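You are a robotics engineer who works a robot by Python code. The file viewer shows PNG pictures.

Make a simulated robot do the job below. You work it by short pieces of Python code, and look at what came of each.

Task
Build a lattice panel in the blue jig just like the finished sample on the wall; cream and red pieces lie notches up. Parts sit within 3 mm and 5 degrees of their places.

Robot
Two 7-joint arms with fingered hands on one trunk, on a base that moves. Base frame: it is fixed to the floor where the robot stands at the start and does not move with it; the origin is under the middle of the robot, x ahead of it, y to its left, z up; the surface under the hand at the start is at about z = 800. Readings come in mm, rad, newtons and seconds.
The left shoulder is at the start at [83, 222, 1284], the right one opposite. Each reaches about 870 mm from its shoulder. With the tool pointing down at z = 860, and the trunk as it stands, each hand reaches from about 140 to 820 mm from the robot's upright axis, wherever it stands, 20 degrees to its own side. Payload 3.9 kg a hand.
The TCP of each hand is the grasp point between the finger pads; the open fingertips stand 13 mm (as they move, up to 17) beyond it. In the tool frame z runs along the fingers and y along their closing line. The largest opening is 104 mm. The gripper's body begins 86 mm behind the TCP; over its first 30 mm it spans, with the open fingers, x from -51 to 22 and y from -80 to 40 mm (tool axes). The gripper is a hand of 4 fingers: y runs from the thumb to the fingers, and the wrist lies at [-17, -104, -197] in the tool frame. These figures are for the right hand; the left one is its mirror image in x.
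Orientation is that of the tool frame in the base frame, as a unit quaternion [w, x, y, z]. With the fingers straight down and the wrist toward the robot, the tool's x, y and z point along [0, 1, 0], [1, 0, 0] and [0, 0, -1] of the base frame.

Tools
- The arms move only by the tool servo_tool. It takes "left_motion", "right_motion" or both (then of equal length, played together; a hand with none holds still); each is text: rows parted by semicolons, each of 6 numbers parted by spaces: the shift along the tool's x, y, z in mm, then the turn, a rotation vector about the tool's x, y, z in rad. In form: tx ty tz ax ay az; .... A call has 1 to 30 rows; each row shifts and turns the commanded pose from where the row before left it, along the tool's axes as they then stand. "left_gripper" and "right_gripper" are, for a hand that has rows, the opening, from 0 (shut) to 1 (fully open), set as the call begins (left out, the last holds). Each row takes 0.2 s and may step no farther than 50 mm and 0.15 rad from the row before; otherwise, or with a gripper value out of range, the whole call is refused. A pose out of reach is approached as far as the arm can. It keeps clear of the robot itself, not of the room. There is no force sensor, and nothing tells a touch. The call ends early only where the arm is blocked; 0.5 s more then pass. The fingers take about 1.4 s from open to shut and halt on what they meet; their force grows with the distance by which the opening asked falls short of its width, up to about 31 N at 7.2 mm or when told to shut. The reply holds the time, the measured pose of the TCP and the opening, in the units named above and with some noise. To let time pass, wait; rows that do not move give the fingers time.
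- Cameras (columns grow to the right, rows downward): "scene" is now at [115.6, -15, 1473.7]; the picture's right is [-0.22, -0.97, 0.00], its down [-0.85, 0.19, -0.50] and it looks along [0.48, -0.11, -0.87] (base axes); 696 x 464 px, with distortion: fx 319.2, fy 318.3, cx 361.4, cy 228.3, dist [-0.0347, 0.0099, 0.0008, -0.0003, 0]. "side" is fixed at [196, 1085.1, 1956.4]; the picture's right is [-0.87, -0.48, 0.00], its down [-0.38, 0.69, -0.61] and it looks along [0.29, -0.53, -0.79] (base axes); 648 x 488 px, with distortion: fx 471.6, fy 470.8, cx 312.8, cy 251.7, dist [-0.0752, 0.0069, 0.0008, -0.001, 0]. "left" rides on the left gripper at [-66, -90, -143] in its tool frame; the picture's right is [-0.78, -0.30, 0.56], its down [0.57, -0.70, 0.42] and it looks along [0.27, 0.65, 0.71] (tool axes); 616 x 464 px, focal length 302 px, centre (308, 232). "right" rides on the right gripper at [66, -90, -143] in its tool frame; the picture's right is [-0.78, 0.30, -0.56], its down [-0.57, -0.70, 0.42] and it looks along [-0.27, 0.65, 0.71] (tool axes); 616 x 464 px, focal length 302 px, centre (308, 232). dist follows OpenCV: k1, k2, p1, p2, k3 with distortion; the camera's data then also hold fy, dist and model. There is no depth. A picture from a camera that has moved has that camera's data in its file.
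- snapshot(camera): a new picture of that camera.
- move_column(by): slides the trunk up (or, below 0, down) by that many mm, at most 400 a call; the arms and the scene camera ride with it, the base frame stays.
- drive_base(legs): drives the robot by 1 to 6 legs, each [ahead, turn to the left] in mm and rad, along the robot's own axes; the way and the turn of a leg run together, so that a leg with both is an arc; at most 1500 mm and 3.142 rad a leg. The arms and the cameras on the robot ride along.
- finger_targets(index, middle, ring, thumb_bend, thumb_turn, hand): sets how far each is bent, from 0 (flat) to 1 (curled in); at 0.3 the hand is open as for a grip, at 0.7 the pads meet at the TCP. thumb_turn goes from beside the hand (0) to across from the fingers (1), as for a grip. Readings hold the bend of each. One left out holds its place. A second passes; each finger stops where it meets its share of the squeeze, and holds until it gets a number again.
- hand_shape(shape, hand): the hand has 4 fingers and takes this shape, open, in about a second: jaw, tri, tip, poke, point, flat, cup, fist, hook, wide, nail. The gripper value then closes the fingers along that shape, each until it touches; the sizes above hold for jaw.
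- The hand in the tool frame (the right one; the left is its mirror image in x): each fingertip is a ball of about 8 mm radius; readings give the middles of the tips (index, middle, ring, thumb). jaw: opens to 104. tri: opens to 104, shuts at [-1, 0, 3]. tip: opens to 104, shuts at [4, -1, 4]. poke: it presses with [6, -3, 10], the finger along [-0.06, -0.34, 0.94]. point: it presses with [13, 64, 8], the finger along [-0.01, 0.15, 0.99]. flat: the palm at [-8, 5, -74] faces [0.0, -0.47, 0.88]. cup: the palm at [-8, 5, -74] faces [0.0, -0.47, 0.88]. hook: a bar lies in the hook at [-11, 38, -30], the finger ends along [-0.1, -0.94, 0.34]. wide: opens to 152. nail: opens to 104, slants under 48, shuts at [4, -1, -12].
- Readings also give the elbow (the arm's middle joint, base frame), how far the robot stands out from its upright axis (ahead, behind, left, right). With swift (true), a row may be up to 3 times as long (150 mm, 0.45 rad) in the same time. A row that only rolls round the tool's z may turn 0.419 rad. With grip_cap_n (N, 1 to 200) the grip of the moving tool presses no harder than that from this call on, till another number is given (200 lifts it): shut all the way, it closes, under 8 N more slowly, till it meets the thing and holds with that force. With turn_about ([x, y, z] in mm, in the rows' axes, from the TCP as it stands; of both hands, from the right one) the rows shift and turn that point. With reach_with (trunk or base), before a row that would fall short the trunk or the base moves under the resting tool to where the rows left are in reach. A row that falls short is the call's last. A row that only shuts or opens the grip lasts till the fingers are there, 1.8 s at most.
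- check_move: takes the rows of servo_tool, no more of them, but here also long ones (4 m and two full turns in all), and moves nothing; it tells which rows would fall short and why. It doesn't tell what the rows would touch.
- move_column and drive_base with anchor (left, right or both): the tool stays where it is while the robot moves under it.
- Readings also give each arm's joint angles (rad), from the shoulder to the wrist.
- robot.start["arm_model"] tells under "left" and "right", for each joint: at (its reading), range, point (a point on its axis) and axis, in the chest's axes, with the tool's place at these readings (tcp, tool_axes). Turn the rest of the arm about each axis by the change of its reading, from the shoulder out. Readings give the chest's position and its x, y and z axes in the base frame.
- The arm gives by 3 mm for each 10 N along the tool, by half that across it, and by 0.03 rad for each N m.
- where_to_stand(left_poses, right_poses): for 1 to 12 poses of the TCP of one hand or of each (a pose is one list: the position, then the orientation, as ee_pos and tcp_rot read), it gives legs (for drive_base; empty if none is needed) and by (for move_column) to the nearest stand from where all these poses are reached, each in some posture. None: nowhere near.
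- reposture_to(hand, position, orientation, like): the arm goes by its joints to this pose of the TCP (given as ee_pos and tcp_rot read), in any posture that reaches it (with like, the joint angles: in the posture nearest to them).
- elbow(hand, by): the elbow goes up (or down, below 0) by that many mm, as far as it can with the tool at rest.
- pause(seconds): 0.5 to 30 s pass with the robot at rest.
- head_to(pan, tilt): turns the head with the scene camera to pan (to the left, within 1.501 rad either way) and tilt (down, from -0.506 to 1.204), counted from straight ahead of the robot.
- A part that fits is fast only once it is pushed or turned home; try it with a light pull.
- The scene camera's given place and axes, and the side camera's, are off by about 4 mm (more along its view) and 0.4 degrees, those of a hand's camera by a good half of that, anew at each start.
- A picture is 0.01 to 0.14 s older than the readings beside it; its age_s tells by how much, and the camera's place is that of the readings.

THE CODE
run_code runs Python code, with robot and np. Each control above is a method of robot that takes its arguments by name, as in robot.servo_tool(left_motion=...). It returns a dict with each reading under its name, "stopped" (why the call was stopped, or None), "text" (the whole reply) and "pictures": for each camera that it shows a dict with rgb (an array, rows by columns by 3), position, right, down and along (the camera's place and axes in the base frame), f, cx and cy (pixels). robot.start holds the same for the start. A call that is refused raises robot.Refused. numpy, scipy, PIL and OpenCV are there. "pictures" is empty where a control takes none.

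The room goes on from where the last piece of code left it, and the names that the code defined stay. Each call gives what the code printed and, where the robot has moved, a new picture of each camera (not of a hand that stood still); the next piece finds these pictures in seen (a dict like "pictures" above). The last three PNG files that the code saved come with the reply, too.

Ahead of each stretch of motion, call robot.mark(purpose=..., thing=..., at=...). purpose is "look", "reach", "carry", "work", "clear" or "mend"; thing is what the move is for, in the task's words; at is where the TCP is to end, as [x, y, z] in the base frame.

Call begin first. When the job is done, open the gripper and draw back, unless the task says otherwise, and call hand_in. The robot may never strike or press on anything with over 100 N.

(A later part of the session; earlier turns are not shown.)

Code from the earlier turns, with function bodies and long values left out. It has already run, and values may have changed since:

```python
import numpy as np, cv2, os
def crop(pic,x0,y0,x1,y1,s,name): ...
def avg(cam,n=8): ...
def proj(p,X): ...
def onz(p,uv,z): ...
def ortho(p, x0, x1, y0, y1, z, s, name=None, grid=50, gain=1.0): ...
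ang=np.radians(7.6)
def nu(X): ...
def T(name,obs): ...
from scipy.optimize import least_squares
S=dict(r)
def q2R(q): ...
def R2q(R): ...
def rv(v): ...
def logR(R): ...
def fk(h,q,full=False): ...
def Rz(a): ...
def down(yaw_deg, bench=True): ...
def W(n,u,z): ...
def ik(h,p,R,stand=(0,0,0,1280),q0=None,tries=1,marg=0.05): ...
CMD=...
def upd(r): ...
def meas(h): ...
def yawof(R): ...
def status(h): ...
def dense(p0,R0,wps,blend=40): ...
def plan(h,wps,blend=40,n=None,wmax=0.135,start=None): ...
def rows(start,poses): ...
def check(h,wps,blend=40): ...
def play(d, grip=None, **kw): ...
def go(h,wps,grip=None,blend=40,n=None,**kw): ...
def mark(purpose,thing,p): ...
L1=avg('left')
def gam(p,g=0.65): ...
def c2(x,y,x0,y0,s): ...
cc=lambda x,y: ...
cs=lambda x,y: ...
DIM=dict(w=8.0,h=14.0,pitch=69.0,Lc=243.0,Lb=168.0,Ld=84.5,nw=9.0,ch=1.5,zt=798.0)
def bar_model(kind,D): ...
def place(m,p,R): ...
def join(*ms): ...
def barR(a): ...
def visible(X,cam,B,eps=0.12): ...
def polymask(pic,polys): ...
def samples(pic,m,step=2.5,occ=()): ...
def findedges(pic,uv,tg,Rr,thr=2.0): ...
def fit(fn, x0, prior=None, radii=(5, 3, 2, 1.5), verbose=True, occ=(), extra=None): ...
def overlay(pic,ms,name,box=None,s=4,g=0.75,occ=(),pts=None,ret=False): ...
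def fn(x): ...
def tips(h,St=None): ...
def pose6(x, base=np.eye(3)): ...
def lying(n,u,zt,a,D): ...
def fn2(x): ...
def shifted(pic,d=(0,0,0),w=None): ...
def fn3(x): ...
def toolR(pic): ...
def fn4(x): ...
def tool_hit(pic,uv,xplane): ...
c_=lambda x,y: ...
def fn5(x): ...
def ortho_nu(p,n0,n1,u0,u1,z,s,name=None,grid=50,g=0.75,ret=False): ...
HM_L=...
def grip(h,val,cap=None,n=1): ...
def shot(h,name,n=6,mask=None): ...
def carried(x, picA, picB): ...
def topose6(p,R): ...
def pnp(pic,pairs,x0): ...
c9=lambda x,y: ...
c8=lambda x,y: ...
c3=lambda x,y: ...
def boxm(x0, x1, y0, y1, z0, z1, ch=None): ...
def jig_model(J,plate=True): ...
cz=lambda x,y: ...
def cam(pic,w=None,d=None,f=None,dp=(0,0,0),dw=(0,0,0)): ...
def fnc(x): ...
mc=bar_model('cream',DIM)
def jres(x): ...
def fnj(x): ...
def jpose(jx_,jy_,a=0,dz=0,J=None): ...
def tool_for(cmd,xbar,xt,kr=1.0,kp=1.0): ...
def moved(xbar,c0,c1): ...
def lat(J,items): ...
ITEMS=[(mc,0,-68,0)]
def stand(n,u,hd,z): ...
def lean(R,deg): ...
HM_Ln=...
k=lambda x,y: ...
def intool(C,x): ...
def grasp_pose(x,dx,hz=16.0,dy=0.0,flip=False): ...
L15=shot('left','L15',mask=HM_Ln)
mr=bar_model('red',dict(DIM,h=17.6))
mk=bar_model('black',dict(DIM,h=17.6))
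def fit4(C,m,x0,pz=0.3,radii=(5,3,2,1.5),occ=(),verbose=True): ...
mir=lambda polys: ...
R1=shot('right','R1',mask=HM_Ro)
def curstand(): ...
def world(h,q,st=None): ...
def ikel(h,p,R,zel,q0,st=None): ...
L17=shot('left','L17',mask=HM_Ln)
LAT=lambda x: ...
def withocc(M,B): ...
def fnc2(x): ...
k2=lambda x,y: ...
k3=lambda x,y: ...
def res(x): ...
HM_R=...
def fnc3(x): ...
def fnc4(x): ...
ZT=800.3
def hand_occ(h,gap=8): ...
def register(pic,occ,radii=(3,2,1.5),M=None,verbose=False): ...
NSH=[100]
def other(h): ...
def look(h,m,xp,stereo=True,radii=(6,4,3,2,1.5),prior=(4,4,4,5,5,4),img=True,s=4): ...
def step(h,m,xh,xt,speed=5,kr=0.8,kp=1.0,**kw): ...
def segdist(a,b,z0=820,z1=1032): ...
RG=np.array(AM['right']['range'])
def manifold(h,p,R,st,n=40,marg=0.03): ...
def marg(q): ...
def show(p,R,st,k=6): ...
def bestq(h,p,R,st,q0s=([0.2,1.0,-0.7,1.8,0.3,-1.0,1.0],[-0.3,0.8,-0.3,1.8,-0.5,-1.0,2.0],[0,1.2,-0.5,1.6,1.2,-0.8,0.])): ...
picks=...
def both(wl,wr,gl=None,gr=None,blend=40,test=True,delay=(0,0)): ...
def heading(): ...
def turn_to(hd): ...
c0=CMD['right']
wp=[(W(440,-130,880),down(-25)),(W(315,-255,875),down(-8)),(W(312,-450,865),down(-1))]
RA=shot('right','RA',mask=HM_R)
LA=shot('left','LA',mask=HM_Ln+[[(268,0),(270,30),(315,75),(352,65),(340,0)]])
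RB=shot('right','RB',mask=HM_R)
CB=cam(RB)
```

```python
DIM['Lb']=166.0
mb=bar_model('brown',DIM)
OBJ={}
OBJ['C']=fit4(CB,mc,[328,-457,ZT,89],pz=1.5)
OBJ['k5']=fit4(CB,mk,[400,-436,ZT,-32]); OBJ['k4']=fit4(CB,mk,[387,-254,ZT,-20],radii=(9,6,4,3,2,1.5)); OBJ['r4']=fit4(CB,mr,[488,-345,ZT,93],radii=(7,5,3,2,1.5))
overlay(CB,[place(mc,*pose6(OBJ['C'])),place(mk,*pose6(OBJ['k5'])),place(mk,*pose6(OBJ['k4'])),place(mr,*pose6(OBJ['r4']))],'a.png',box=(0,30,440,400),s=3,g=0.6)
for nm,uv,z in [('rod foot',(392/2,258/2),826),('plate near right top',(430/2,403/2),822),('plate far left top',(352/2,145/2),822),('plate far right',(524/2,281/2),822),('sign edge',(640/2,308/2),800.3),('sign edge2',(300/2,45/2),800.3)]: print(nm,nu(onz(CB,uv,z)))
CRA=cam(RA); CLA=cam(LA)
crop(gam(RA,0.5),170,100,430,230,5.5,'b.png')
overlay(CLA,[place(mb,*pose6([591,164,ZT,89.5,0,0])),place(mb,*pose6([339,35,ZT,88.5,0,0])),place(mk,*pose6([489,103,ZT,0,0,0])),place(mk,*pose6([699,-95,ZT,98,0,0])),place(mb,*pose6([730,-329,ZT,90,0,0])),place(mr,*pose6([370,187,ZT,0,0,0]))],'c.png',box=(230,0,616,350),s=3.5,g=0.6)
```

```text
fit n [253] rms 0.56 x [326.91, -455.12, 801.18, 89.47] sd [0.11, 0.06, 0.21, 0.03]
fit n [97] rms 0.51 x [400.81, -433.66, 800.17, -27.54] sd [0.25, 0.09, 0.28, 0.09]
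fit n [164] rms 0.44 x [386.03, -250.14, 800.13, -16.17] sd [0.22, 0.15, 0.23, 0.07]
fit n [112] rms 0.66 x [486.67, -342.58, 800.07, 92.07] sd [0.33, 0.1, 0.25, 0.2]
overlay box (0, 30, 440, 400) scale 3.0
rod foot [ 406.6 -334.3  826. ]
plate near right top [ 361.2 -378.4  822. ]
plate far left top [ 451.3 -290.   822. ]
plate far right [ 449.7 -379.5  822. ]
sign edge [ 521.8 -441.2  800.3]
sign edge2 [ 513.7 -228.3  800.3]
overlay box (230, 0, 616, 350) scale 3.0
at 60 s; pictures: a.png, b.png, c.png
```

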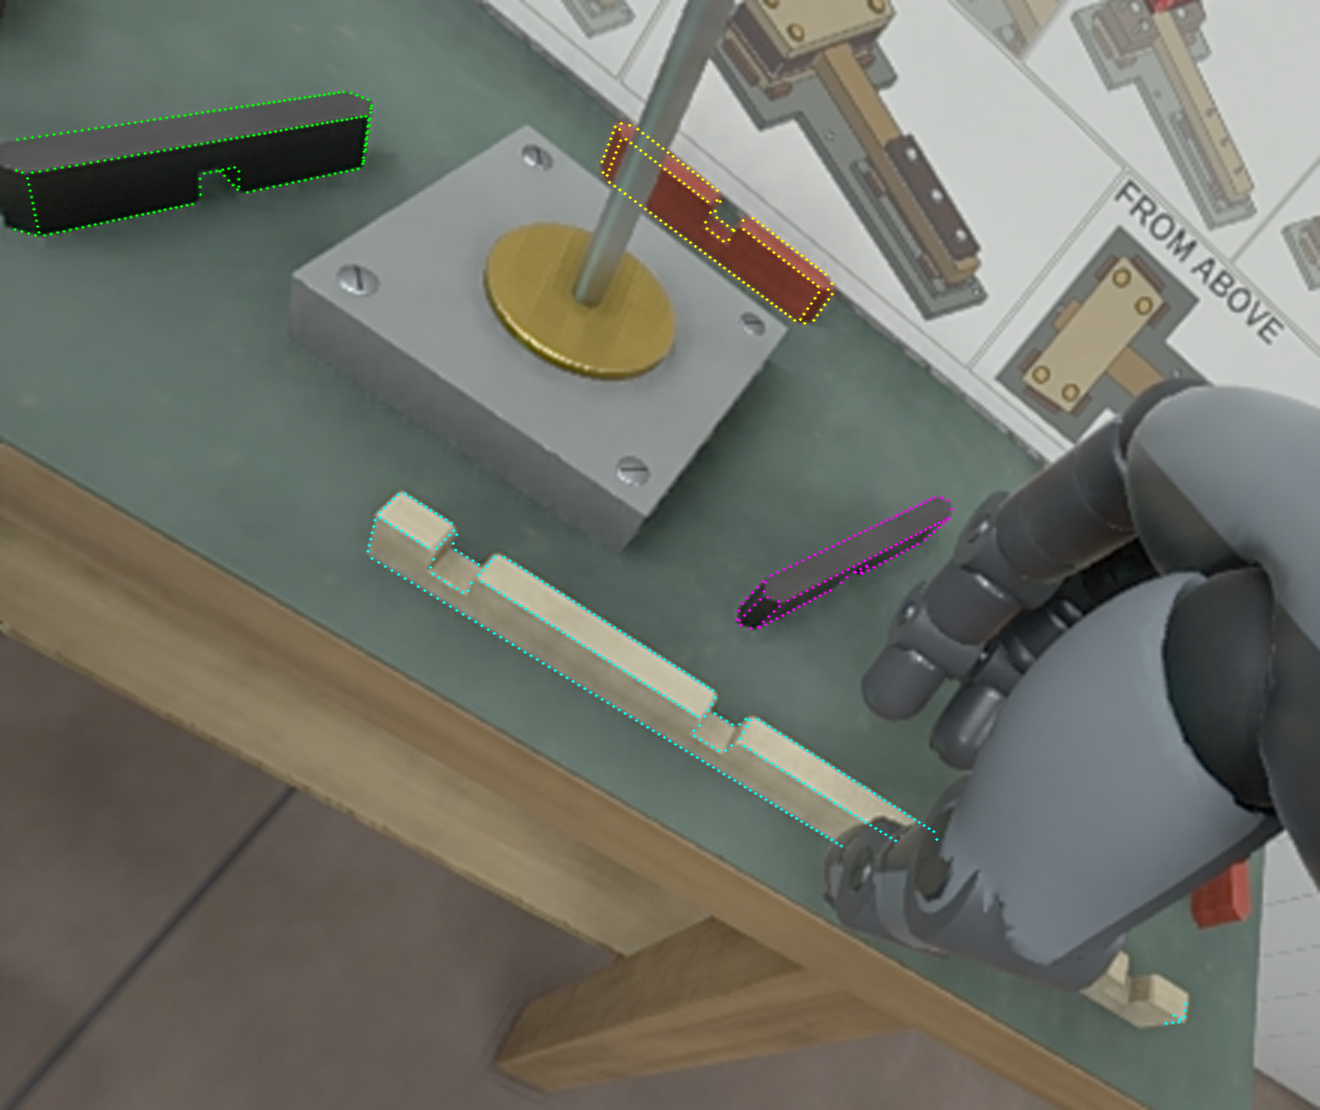

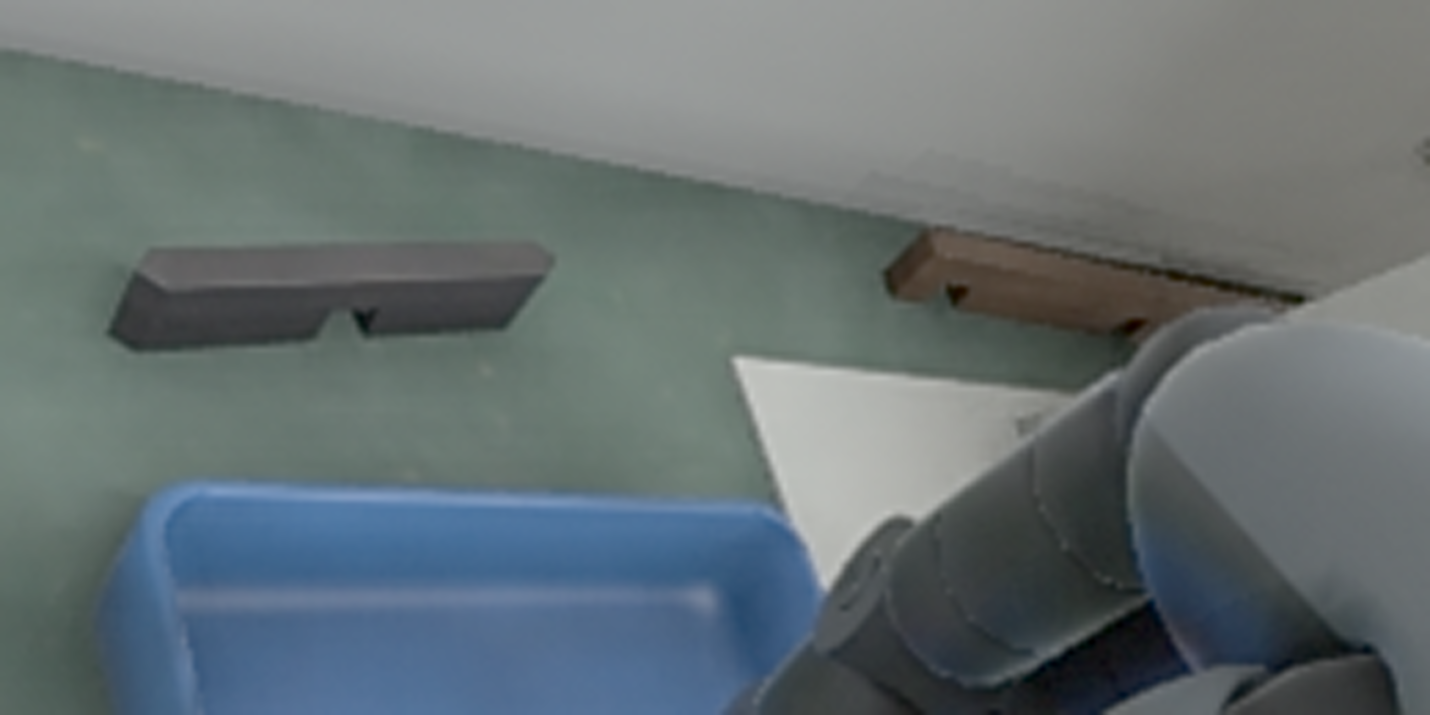

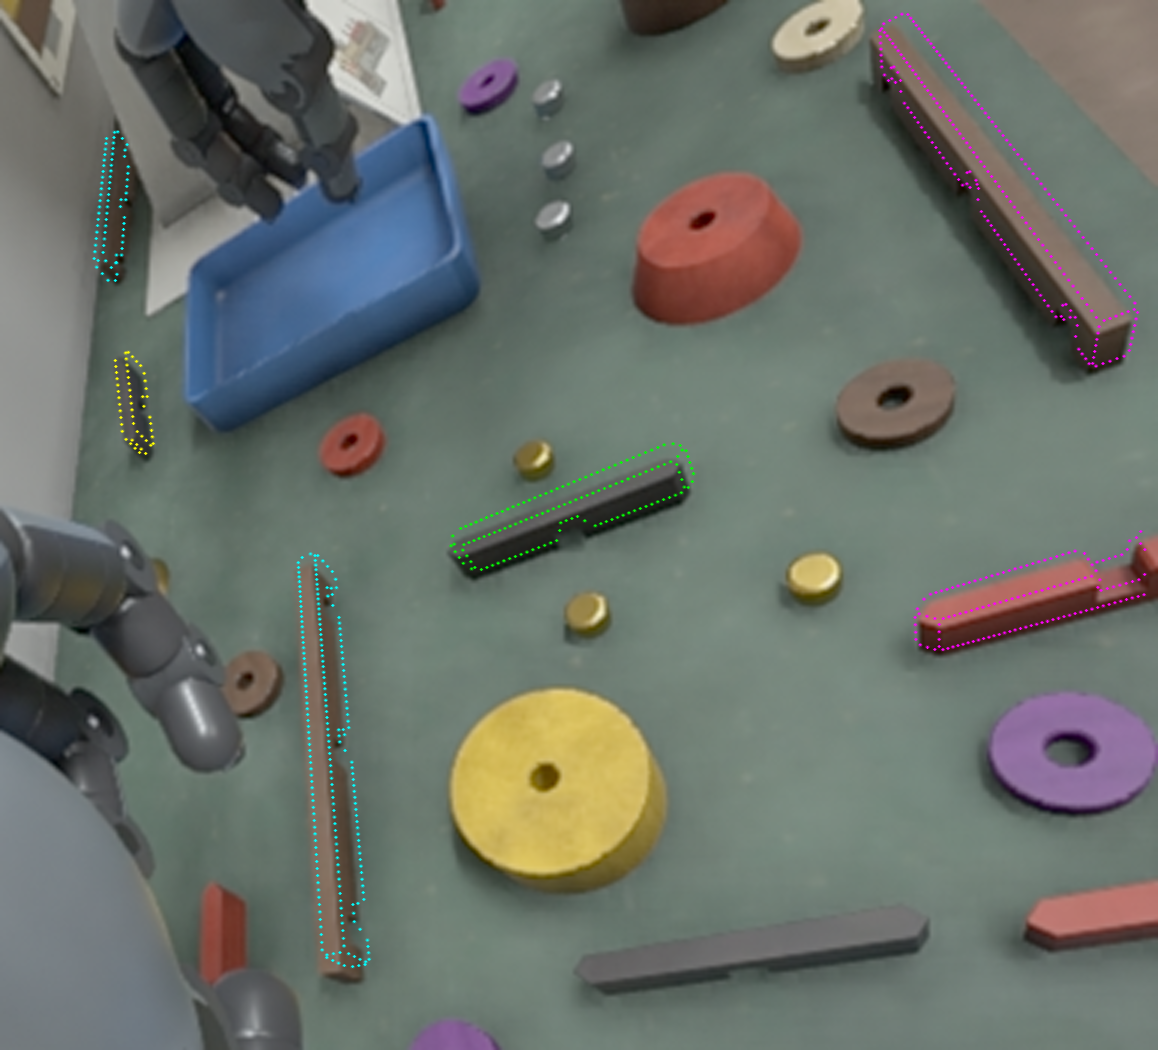

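```python
def approach(h,m,x,dx,hz=16.5,dy=0.8,flip=False,via=18,pre=None,speed=12,gripv=None,R=None,mask=None):
    x=np.array(x,float); g=grasp_pose(x,dx,hz,dy,flip)
    if R is not None: g=(g[0],g[1]@R)
    wp=(pre or [])+[(g[0]+[0,0,via],g[1],30),(g[0],g[1],speed)]
    go(h,wp,blend=10,grip=gripv)
    NSH[0]+=1; A=shot(h,'%s%d'%(h[0],NSH[0]),mask=mask or (HM_R if h=='right' else HM_L)); C=cam(A)
    x1=fit(lambda x:[(C,place(m,*pose6(x)))],x,prior=[3,3,1,2,1,0.5],radii=(5,3,2,1.5))
    o,R_=intool(C,x1); print(' in tool',np.round(o,1),'axis',np.round(R_[:,0],3),'moved',np.round(x1-x,1))
    uv=proj(C,place(m,*pose6(x1))[0].reshape(-1,3)); box=(max(int(uv[:,0].min())-50,0),max(int(uv[:,1].min())-60,0),min(int(uv[:,0].max())+50,616),min(int(uv[:,1].max())+50,464))
    overlay(C,[place(m,*pose6(x1))],'a.png',box=box,s=4,g=0.6,pts=[(C['tcp']+C['Rt']@t,8) for t in S[h+'_fingertips']])
    return x1
x=OBJ['C'].copy(); x[2]=800.7
xh=approach('right',mc,x,-8)
```

```text
right t 61.6 nu [ 327.2 -462.7  816. ] yaw -0.59 err [-0.5  0.4 -1.2] rot [ 0.25  0.06 -0.06] gap 21.6 stopped None
   tips [[8.7, 19.5, 3.5], [-10.7, 18.7, 4.4], [-29.4, -6.6, -53.8], [-0.7, -20.3, 3.4]] q [-0.709, 1.379, -0.278, 1.948, 0.07, -0.229, 1.169] elbow [ -43.4 -497.9 1236.8] chest [0.8, -1.4, 1278.1]
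fit n [374] rms 0.52 x [327.53, -454.93, 800.99, 89.28, -0.72, 0.36] sd [0.04, 0.04, 0.07, 0.03, 0.1, 0.05]
 in tool [ 7.4  0.  15.2] axis [1.    0.001 0.014] moved [ 0.6  0.2  0.3 -0.2 -0.7  0.4]
overlay box (42, 87, 482, 431) scale 3.0
at 62 s; pictures: scene, right, side, a.png
```

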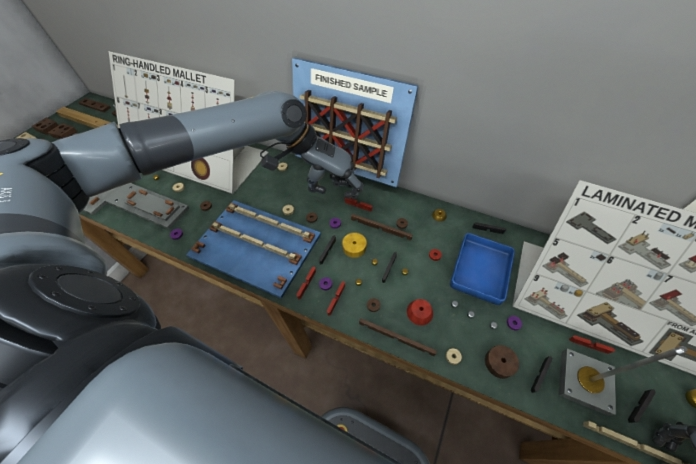

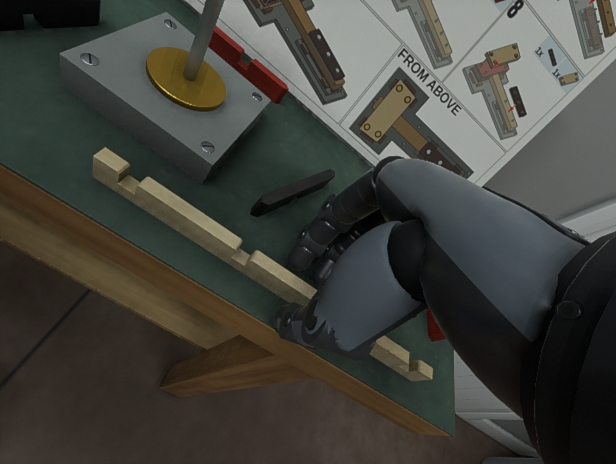

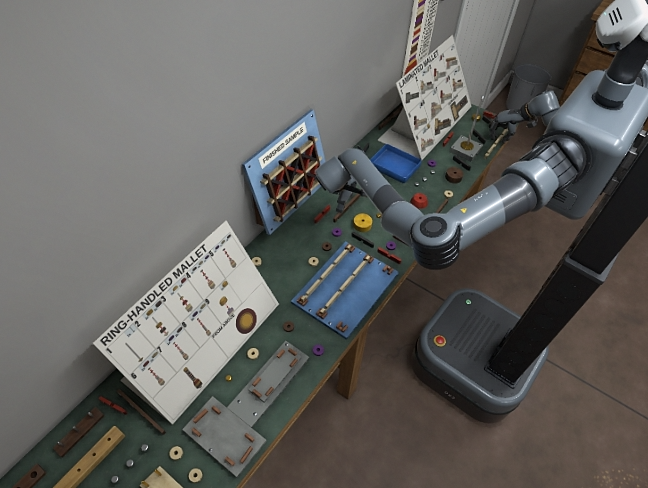

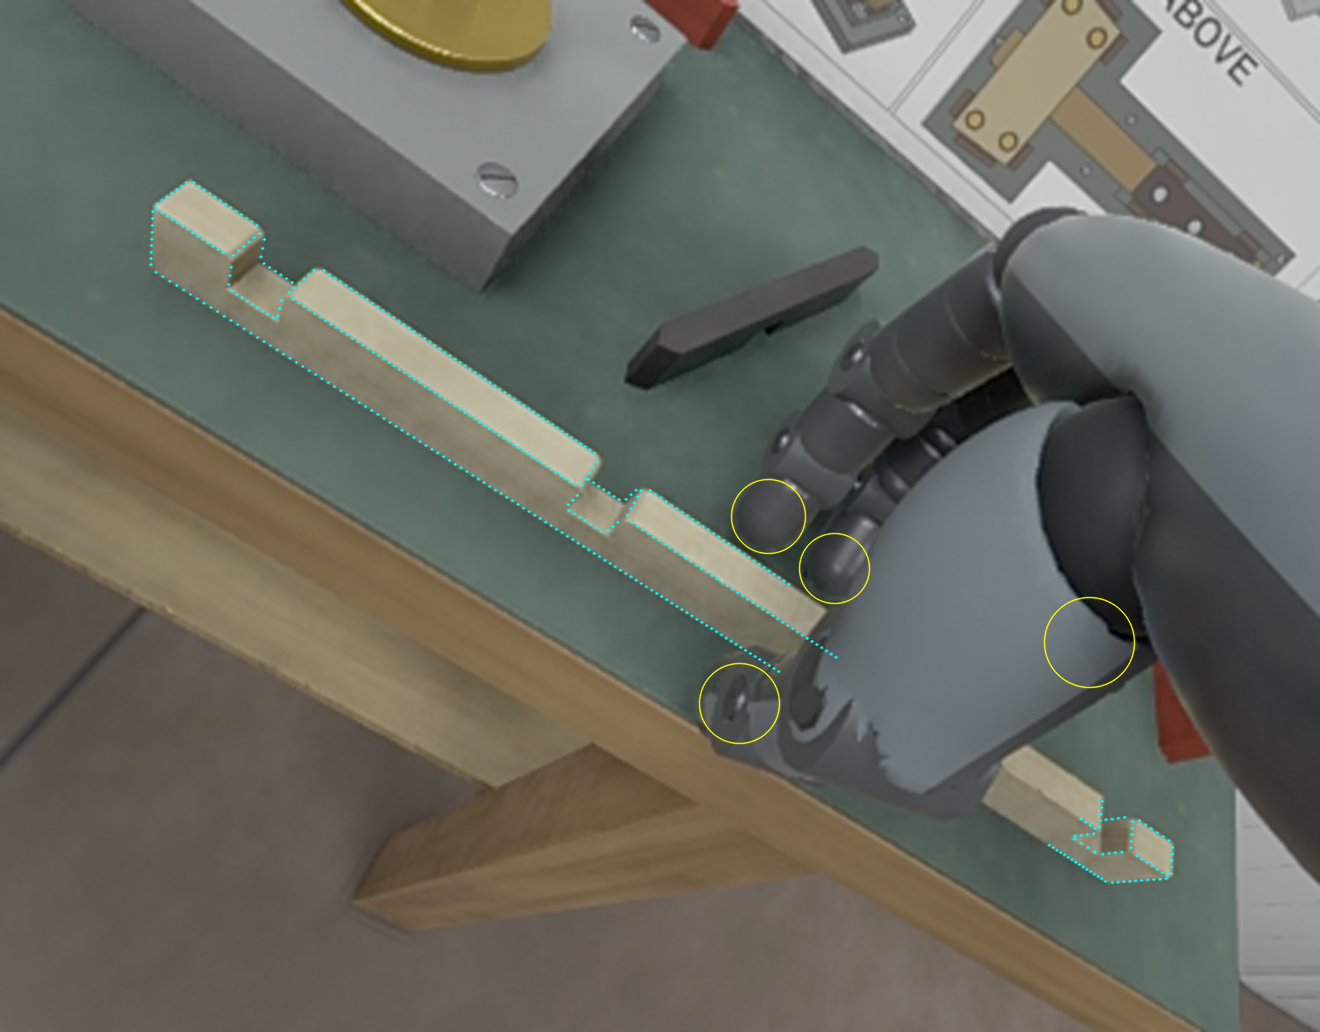

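```python
def preturn(c,hd):
    s=curstand(); D=Rz(np.radians(heading()-hd)); o=np.array([s[0],s[1],0]); return o+D@(c[0]-o),D@c[1]
def carry_check(h,wp,blend,extra=()):
    ps=plan(h,list(wp)+list(extra),blend); ps=ps if len(ps)<=30 else plan(h,list(wp)+list(extra),blend,n=30)
    t=robot.check_move(**{h+'_motion':rows(CMD[h],ps)})['text']; print(len(ps),t.split('\n')[0]); return t.startswith('every row')
grip('right',0,14,n=2)
c0=CMD['right']; xh0=xh.copy()
hov=tool_for(c0,xh,jpose(0,68,0,36),0,0); pt=preturn(hov,45); print(nu(pt[0]),yawof(pt[1]))
wp=[(c0[0]+W(-3,0,50),c0[1],20),(W(320,-230,872),down(-3)),(pt[0]+[0,0,8],pt[1]),(pt[0],pt[1])]
wp=wp[:2]+[(pt[0],pt[1])]
if carry_check('right',wp,50,[(pt[0]-[0,0,36],pt[1])]):
    mark('carry','cream piece',hov[0]-[0,0,36])
    go('right',wp,blend=50)
    turn_to(45)
    xh,cams=look('right',mc,moved(xh0,c0,CMD['right']),radii=(10,7,5,3,2,1.5))
    print('bar - slot',np.round(xh-jpose(0,68),2))
```

```text
right t 63.3 nu [ 327.7 -462.5  816.4] yaw -0.59 err [ 0.   0.6 -0.8] rot [ 0.32 -0.02 -0.06] gap 1.6 stopped None
   tips [[7.5, 7.1, 4.4], [-11.2, 8.1, 4.4], [-30.4, -7.0, -60.4], [-0.9, -11.3, 4.0]] q [-0.709, 1.381, -0.278, 1.95, 0.072, -0.23, 1.169] elbow [ -43.4 -497.9 1236.8] chest [0.7, -1.4, 1278.1]
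[558.9  25.  864.5] -48.41037740983617
17 every row is in reach
right t 67.0 nu [558.8  24.4 864. ] yaw -48.46 err [-0.1 -0.6 -0.5] rot [ 0.19  0.18 -0.05] gap 0.0 stopped None
   tips [[7.3, 7.6, 5.0], [-11.2, 8.1, 4.4], [-29.8, -4.1, -64.2], [0.3, -11.1, 2.7]] q [0.653, -0.098, -0.951, 1.141, -0.141, -1.73, 1.815] elbow [ 243.4 -163.3 1055.2] chest [0.6, -1.3, 1277.5]
turn took 2.7 heading 45.2 base [ 1.1000e+00 -1.2000e+00  1.2775e+03] None
right t 69.7 nu [352.4 434.  861.7] yaw 0.14 err [ 0.3  0.1 -1.4] rot [0.18 0.31 0.13] gap 0.2 stopped None
   tips [[7.3, 7.6, 5.0], [-11.2, 8.1, 4.4], [-29.8, -4.1, -64.2], [0.3, -11.1, 2.7]] q [0.649, -0.096, -0.951, 1.145, -0.143, -1.726, 1.815] elbow [ 283.7   74.2 1054.6] chest [0.9, -1.3, 1277.5]
left t 69.7 nu [165.4 590.8 936.2] yaw -21.99 err [0.3 0.6 0.3] rot [-0.12  0.2   0.04] gap 42.6 stopped None
   tips [[-10.2, 27.2, -11.7], [11.6, -3.2, -47.3], [30.1, -6.9, -54.5], [0.4, -29.5, -13.0]] q [0.482, 1.309, -0.661, 1.782, 1.808, -0.953, -0.853] elbow [-220.3  469.2 1217.1] chest [0.9, -1.3, 1277.5]
 reg right [-0.8  0.6  0.2] [-0.04 -0.01  0.13]
 reg left [0.6 0.7 0.9] [-0.01 -0.    0.02]
fit n [380, 93] rms 0.58 x [350.79, 441.68, 847.77, 89.58, 2.44, 0.61] sd [0.04, 0.04, 0.06, 0.03, 0.11, 0.05]
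 in tool [ 7.2 -1.5 14.5] axis [1.    0.008 0.016] up [ 0.016  0.039 -0.999]
overlay box (49, 102, 479, 429) scale 3.0
overlay box (222, 0, 445, 256) scale 4.5
bar - slot [-2.01  1.04 35.47 -0.05  2.44  0.61]
at 70 s; pictures: scene, right, left, side, a.png, b.png
```

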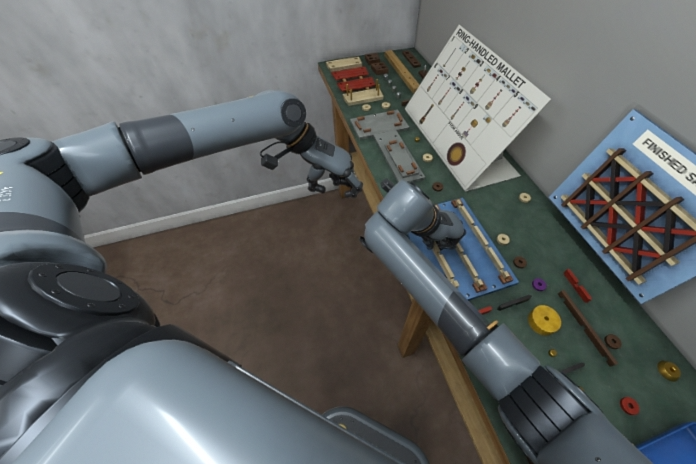

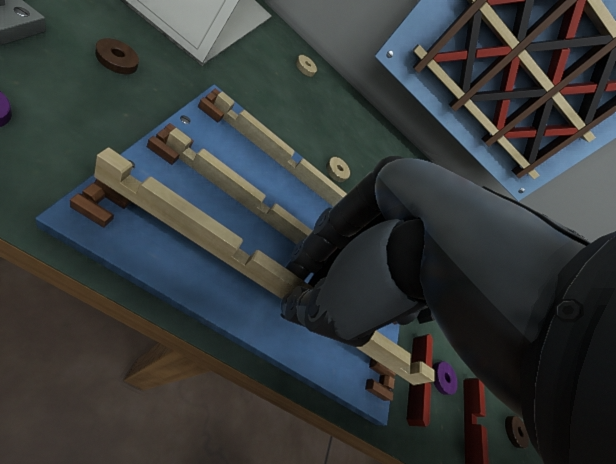

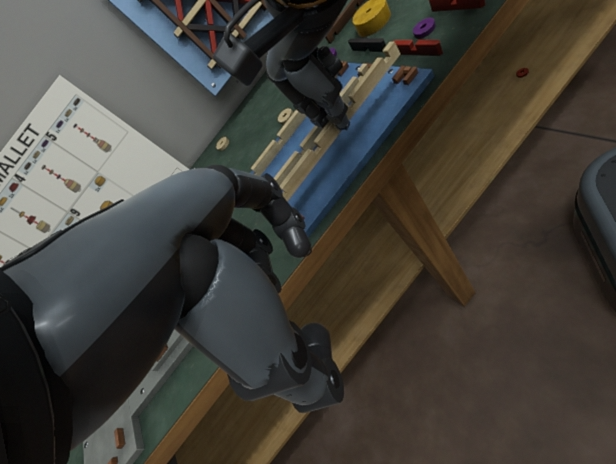

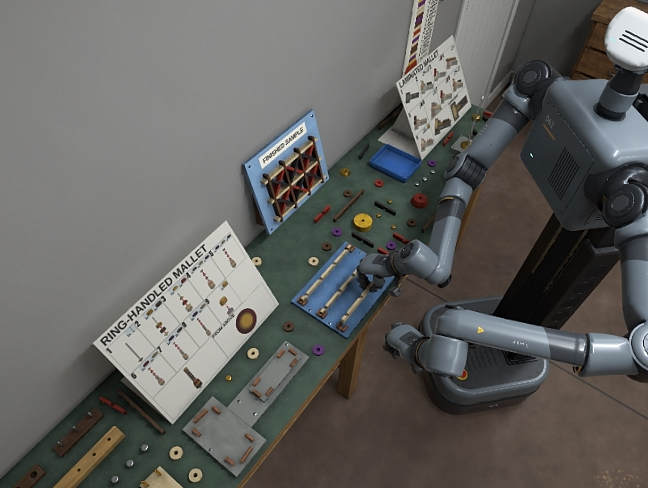

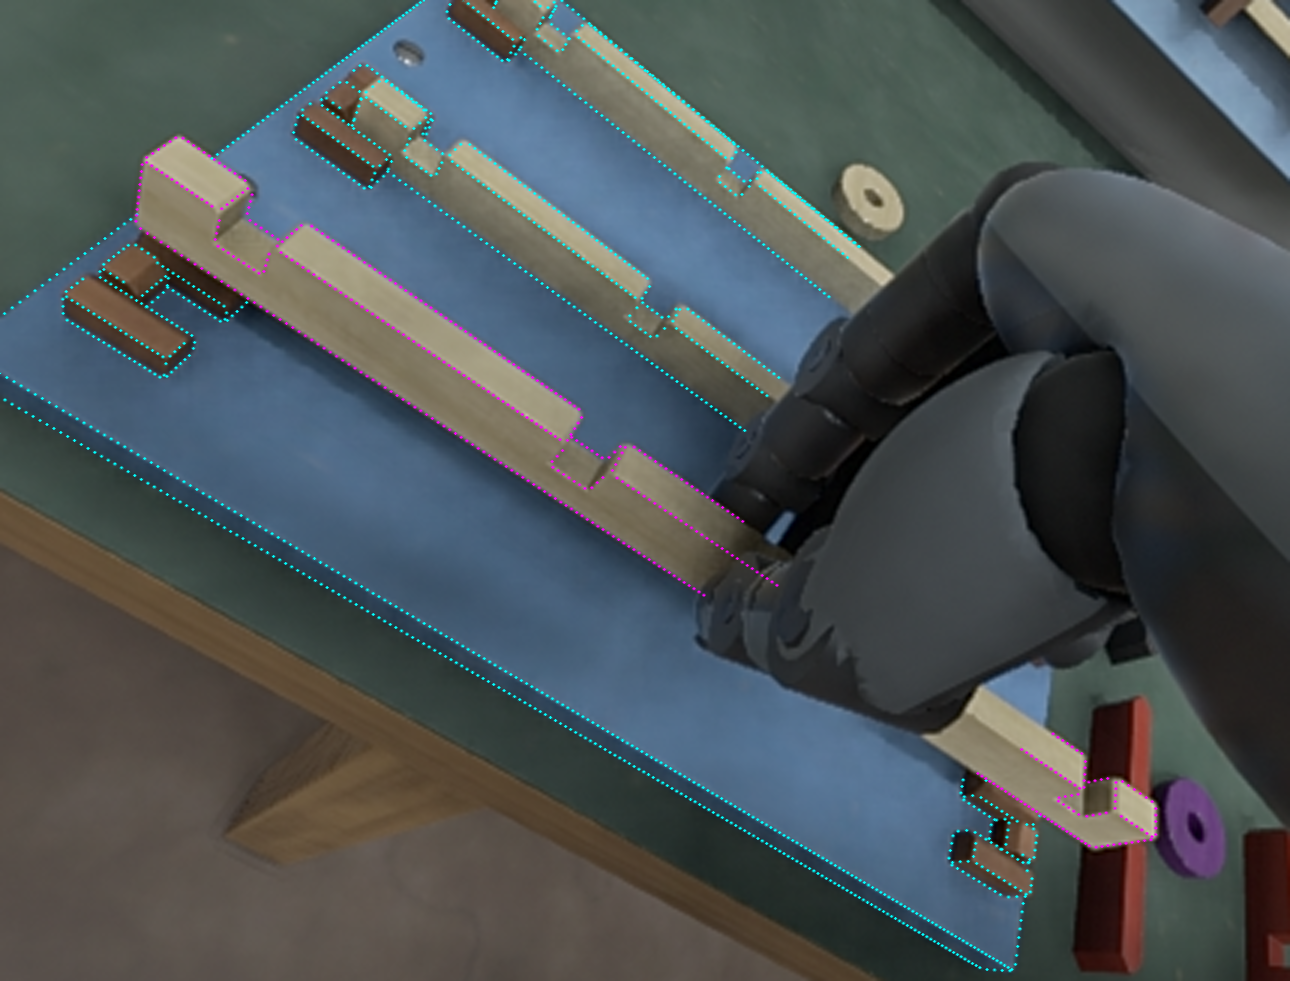

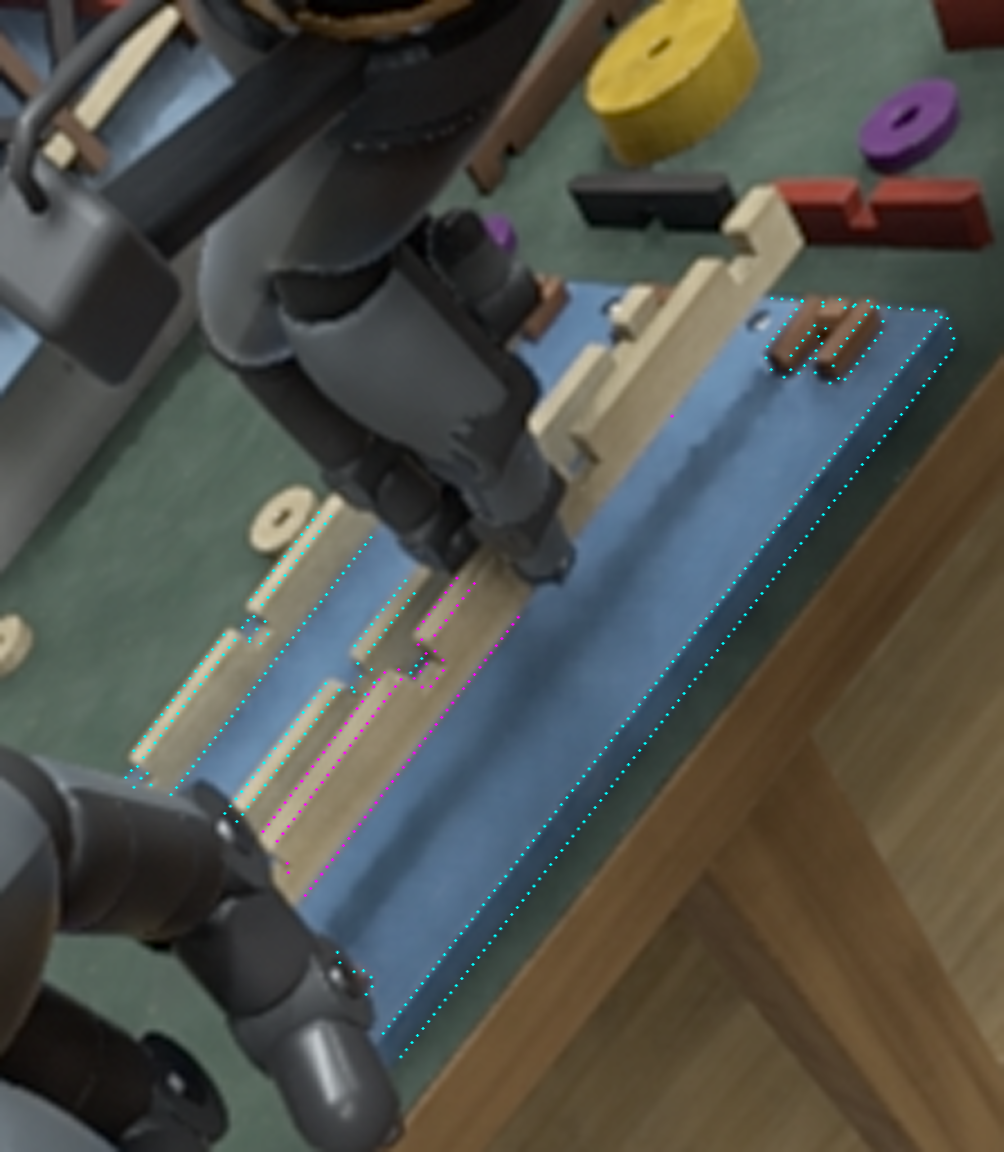

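```python
xh=step('right',mc,xh,jpose(0,68,0,11.5),speed=9,img=False)
d=xh-jpose(0,68,0,11.5)
if max(abs(d[0]),abs(d[1]))<1.5 and abs(d[3])<0.6 and abs(d[5])<1:
    xh=step('right',mc,xh,jpose(0,68,0,1.0),speed=4)
```

```text
right t 71.0 nu [354.4 433.2 839.7] yaw 0.05 err [0.8 0.5 0.6] rot [ 0.29  0.43 -0.01] gap 0.2 stopped None
   tips [[7.3, 7.6, 5.0], [-11.2, 8.1, 4.4], [-29.8, -4.1, -64.2], [0.3, -11.1, 2.7]] q [0.693, -0.042, -1.084, 1.114, -0.042, -1.681, 1.932] elbow [ 300.1   69.9 1060.1] chest [0.5, -1.1, 1277.7]
 reg right [-0.9  0.7  0. ] [ 0.   -0.03  0.05]
 reg left [0.5 0.5 0.8] [-0.   -0.    0.01]
fit n [381, 91] rms 0.54 x [352.76, 440.98, 824.17, 89.4, 1.05, 0.11] sd [0.04, 0.05, 0.06, 0.03, 0.11, 0.05]
 in tool [ 7.6 -1.4 15. ] axis [1.    0.013 0.021] up [ 0.02   0.044 -0.999]
err to aim [-0.04  0.34  0.37 -0.23  1.05  0.11] height over plate 11.9
right t 72.2 nu [353.4 432.5 827.1] yaw 0.45 err [-0.1  0.2 -1.1] rot [0.23 0.31 0.16] gap 0.2 stopped None
   tips [[7.3, 7.6, 5.0], [-11.2, 8.1, 4.4], [-29.8, -4.1, -64.2], [0.3, -11.1, 2.7]] q [0.724, -0.024, -1.159, 1.094, 0.014, -1.66, 1.984] elbow [ 306.3   74.3 1065.3] chest [0.5, -1.2, 1277.1]
 reg right [-1.3  0.4  0. ] [ 0.01 -0.06  0.09]
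 reg left [0.3 0.3 0.9] [-0.   -0.01  0.01]
fit n [363, 93] rms 0.59 x [352.78, 440.38, 813.02, 89.5, -0.46, 0.33] sd [0.05, 0.05, 0.07, 0.04, 0.11, 0.06]
 in tool [ 7.3 -1.6 14.9] axis [1.    0.017 0.026] up [ 0.025  0.036 -0.999]
overlay box (50, 102, 480, 430) scale 3.0
overlay box (239, 20, 453, 267) scale 4.5
err to aim [-0.03 -0.26 -0.28 -0.13 -0.46  0.33] height over plate 0.7
at 72 s; pictures: scene, right, side, a.png, b.png
```

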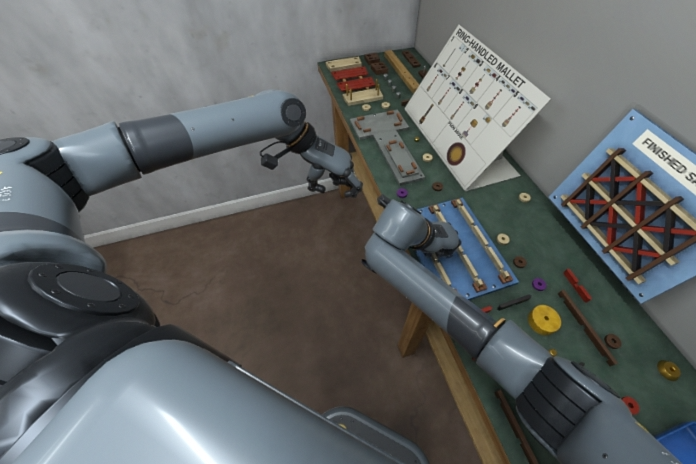

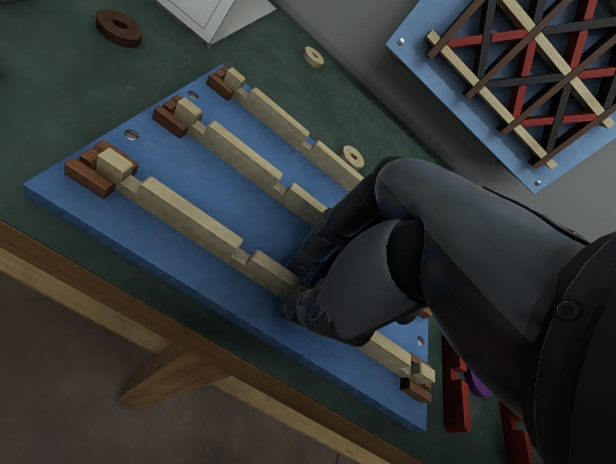

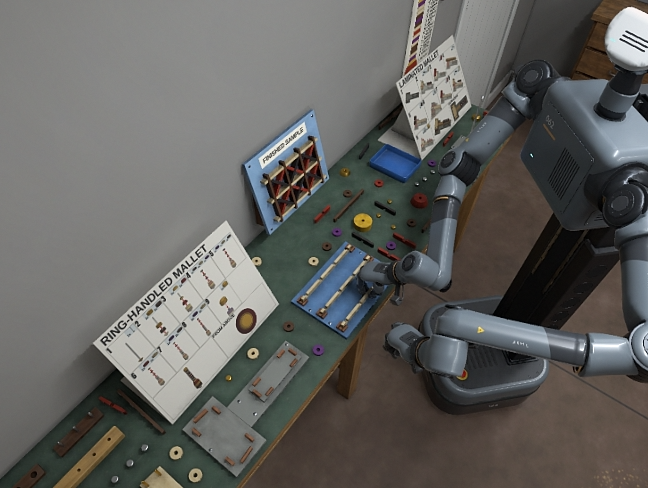

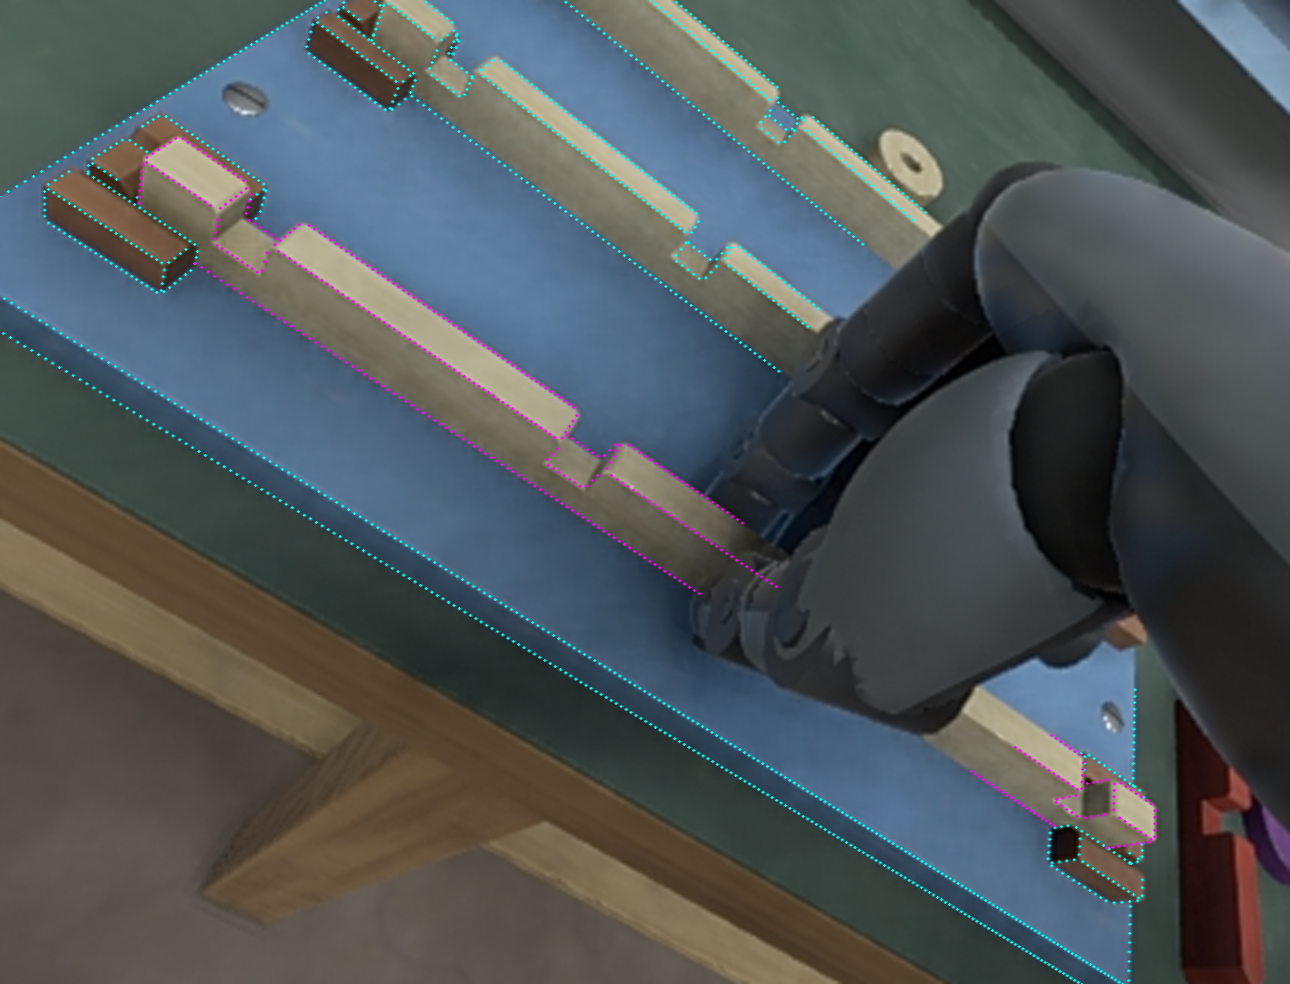

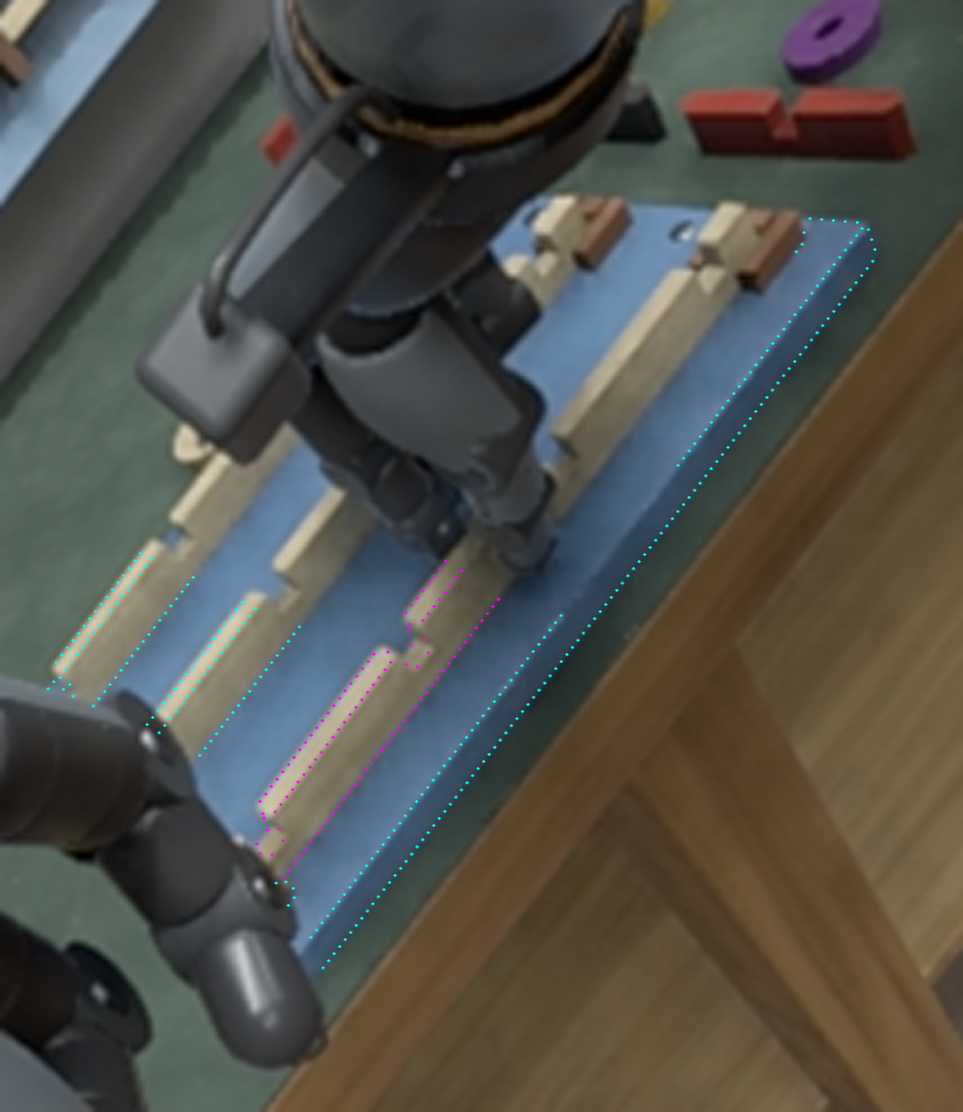

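```python
ITEMS.append((mc,0,68,0))
CLA=cam(LA); CR1=cam(R1); CRA=cam(RA)
def fitmulti(Cs,kind,x0,keys=(),radii=(6,4,3,2,1.5)):
    def f(x):
        D=dict(DIM); D.update(dict(zip(keys,x[4:])))
        if kind in('red','black') and 'h' not in keys: D['h']=17.6
        M=place(bar_model(kind,D),*pose6(np.r_[x[:4],0,0])); return [(C,M) for C in Cs]
    x=fit(f,np.r_[x0,[DIM[k] for k in keys]],prior=[6,6,0.3,5]+[2]*len(keys),radii=radii); return x
x=fitmulti([CLA,CR1],'brown',[592,166,ZT,89.5],('Lb','h')); OBJ['b1']=np.r_[x[:4],0,0]
x=fitmulti([CLA],'brown',[342,37,ZT,88.5],('Lb','h')); OBJ['b2']=np.r_[x[:4],0,0]
x=fitmulti([CLA,CR1],'black',[489,107,ZT,0],('Ld','h')); OBJ['k2']=np.r_[x[:4],0,0]
x=fitmulti([CLA,CR1,cam(L17)],'black',[477,262,ZT,0],('Ld','h')); OBJ['k1']=np.r_[x[:4],0,0]
x=fitmulti([CRA,CLA],'black',[702,-93,ZT,98]); OBJ['k3']=np.r_[x[:4],0,0]
x=fitmulti([CRA,CLA],'brown',[730,-326,ZT,90]); OBJ['b4']=np.r_[x[:4],0,0]
x=fitmulti([CR1,cam(L1)],'red',[642,252,ZT,89],('Ld','h')); OBJ['r1']=np.r_[x[:4],0,0]
x=fitmulti([cam(L17),cam(L15)],'red',[377,267,ZT,0],('Ld','h')); OBJ['r2']=np.r_[x[:4],0,0]
x=fitmulti([CLA],'red',[371,189,ZT,0]); OBJ['r3']=np.r_[x[:4],0,0]
kk=lambda x,y:c2(x,y,230,0,3)
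T('gold',[(CLA,kk(545,776)),(CR1,(363/3,767/3))]); print(nu(onz(CLA,kk(452,782),821)),nu(onz(CLA,kk(650,775),821)))
T('brown washer',[(CLA,kk(247,680)),(CR1,(668/3,911/3))]); print(nu(onz(CR1,(636/3,913/3),804)),nu(onz(CR1,(698/3,911/3),804)))
k5_=lambda x,y:c2(x,y,170,100,5.5)
for uv in ((0,48),(400,123),(850,210)): print('wall',nu(onz(CRA,k5_(*uv),ZT)))
print('foot',nu(onz(CRA,k5_(733,356),802)),nu(onz(CLA,kk(147,317),802)),'gusset',nu(onz(CLA,kk(163,225),802)))
overlay(CRA,[place(mk,*pose6(OBJ['k3'])),place(mb,*pose6(OBJ['b4']))],'a.png',box=(170,100,430,230),s=5.5,g=0.5)
```

```text
fit n [166, 139] rms 0.92 x [595.1, 168.2, 799.08, 89.56, 167.0, 15.03] sd [0.11, 0.16, 0.26, 0.05, 0.33, 0.21]
fit n [154] rms 0.45 x [341.77, 36.56, 800.16, 89.15, 167.42, 17.05] sd [0.13, 0.35, 0.29, 0.03, 0.41, 0.17]
fit n [102, 94] rms 0.43 x [491.04, 107.74, 800.56, -0.77, 82.23, 16.78] sd [0.12, 0.04, 0.12, 0.09, 0.26, 0.14]
fit n [139, 89, 97] rms 0.50 x [477.25, 264.75, 801.21, -0.4, 82.67, 17.49] sd [0.07, 0.02, 0.13, 0.05, 0.14, 0.14]
fit n [102, 37] rms 0.84 x [701.57, -92.26, 800.12, 99.46] sd [0.22, 0.19, 0.26, 0.12]
fit n [68, 48] rms 0.98 x [727.22, -325.4, 800.37, 89.91] sd [0.3, 0.51, 0.29, 0.14]
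fit n [57, 167] rms 0.58 x [641.98, 252.95, 800.76, 88.77, 82.99, 16.96] sd [0.13, 0.14, 0.24, 0.07, 0.2, 0.1]
fit n [146, 146] rms 1.06 x [378.03, 268.43, 800.39, -0.17, 83.72, 17.35] sd [0.08, 0.08, 0.3, 0.06, 0.19, 0.22]
fit n [104] rms 0.62 x [370.16, 189.45, 800.1, -0.49] sd [0.1, 0.16, 0.28, 0.17]
gold [536.6 138.8 824.8] nu [513.6 208.6 824.8] [array([-0.56,  0.15]), array([-0.46,  0.11])]
[542.9 200.5 821. ] [485.3 214.8 821. ]
brown washer [639.9  39.1 808.1] nu [629.1 123.3 808.1] [array([-0.82,  0.23]), array([-0.7 ,  0.38])]
[616.6 127.  804. ] [646.7 120.7 804. ]
wall [752.8 -45.2 800.3]
wall [ 752.2 -120.2  800.3]
wall [ 750.4 -241.1  800.3]
foot [ 701.5 -183.9  802. ] [ 698.2 -179.4  802. ] gusset [ 688.  -270.4  802. ]
overlay box (170, 100, 430, 230) scale 5.5
at 72 s; pictures: a.png
```

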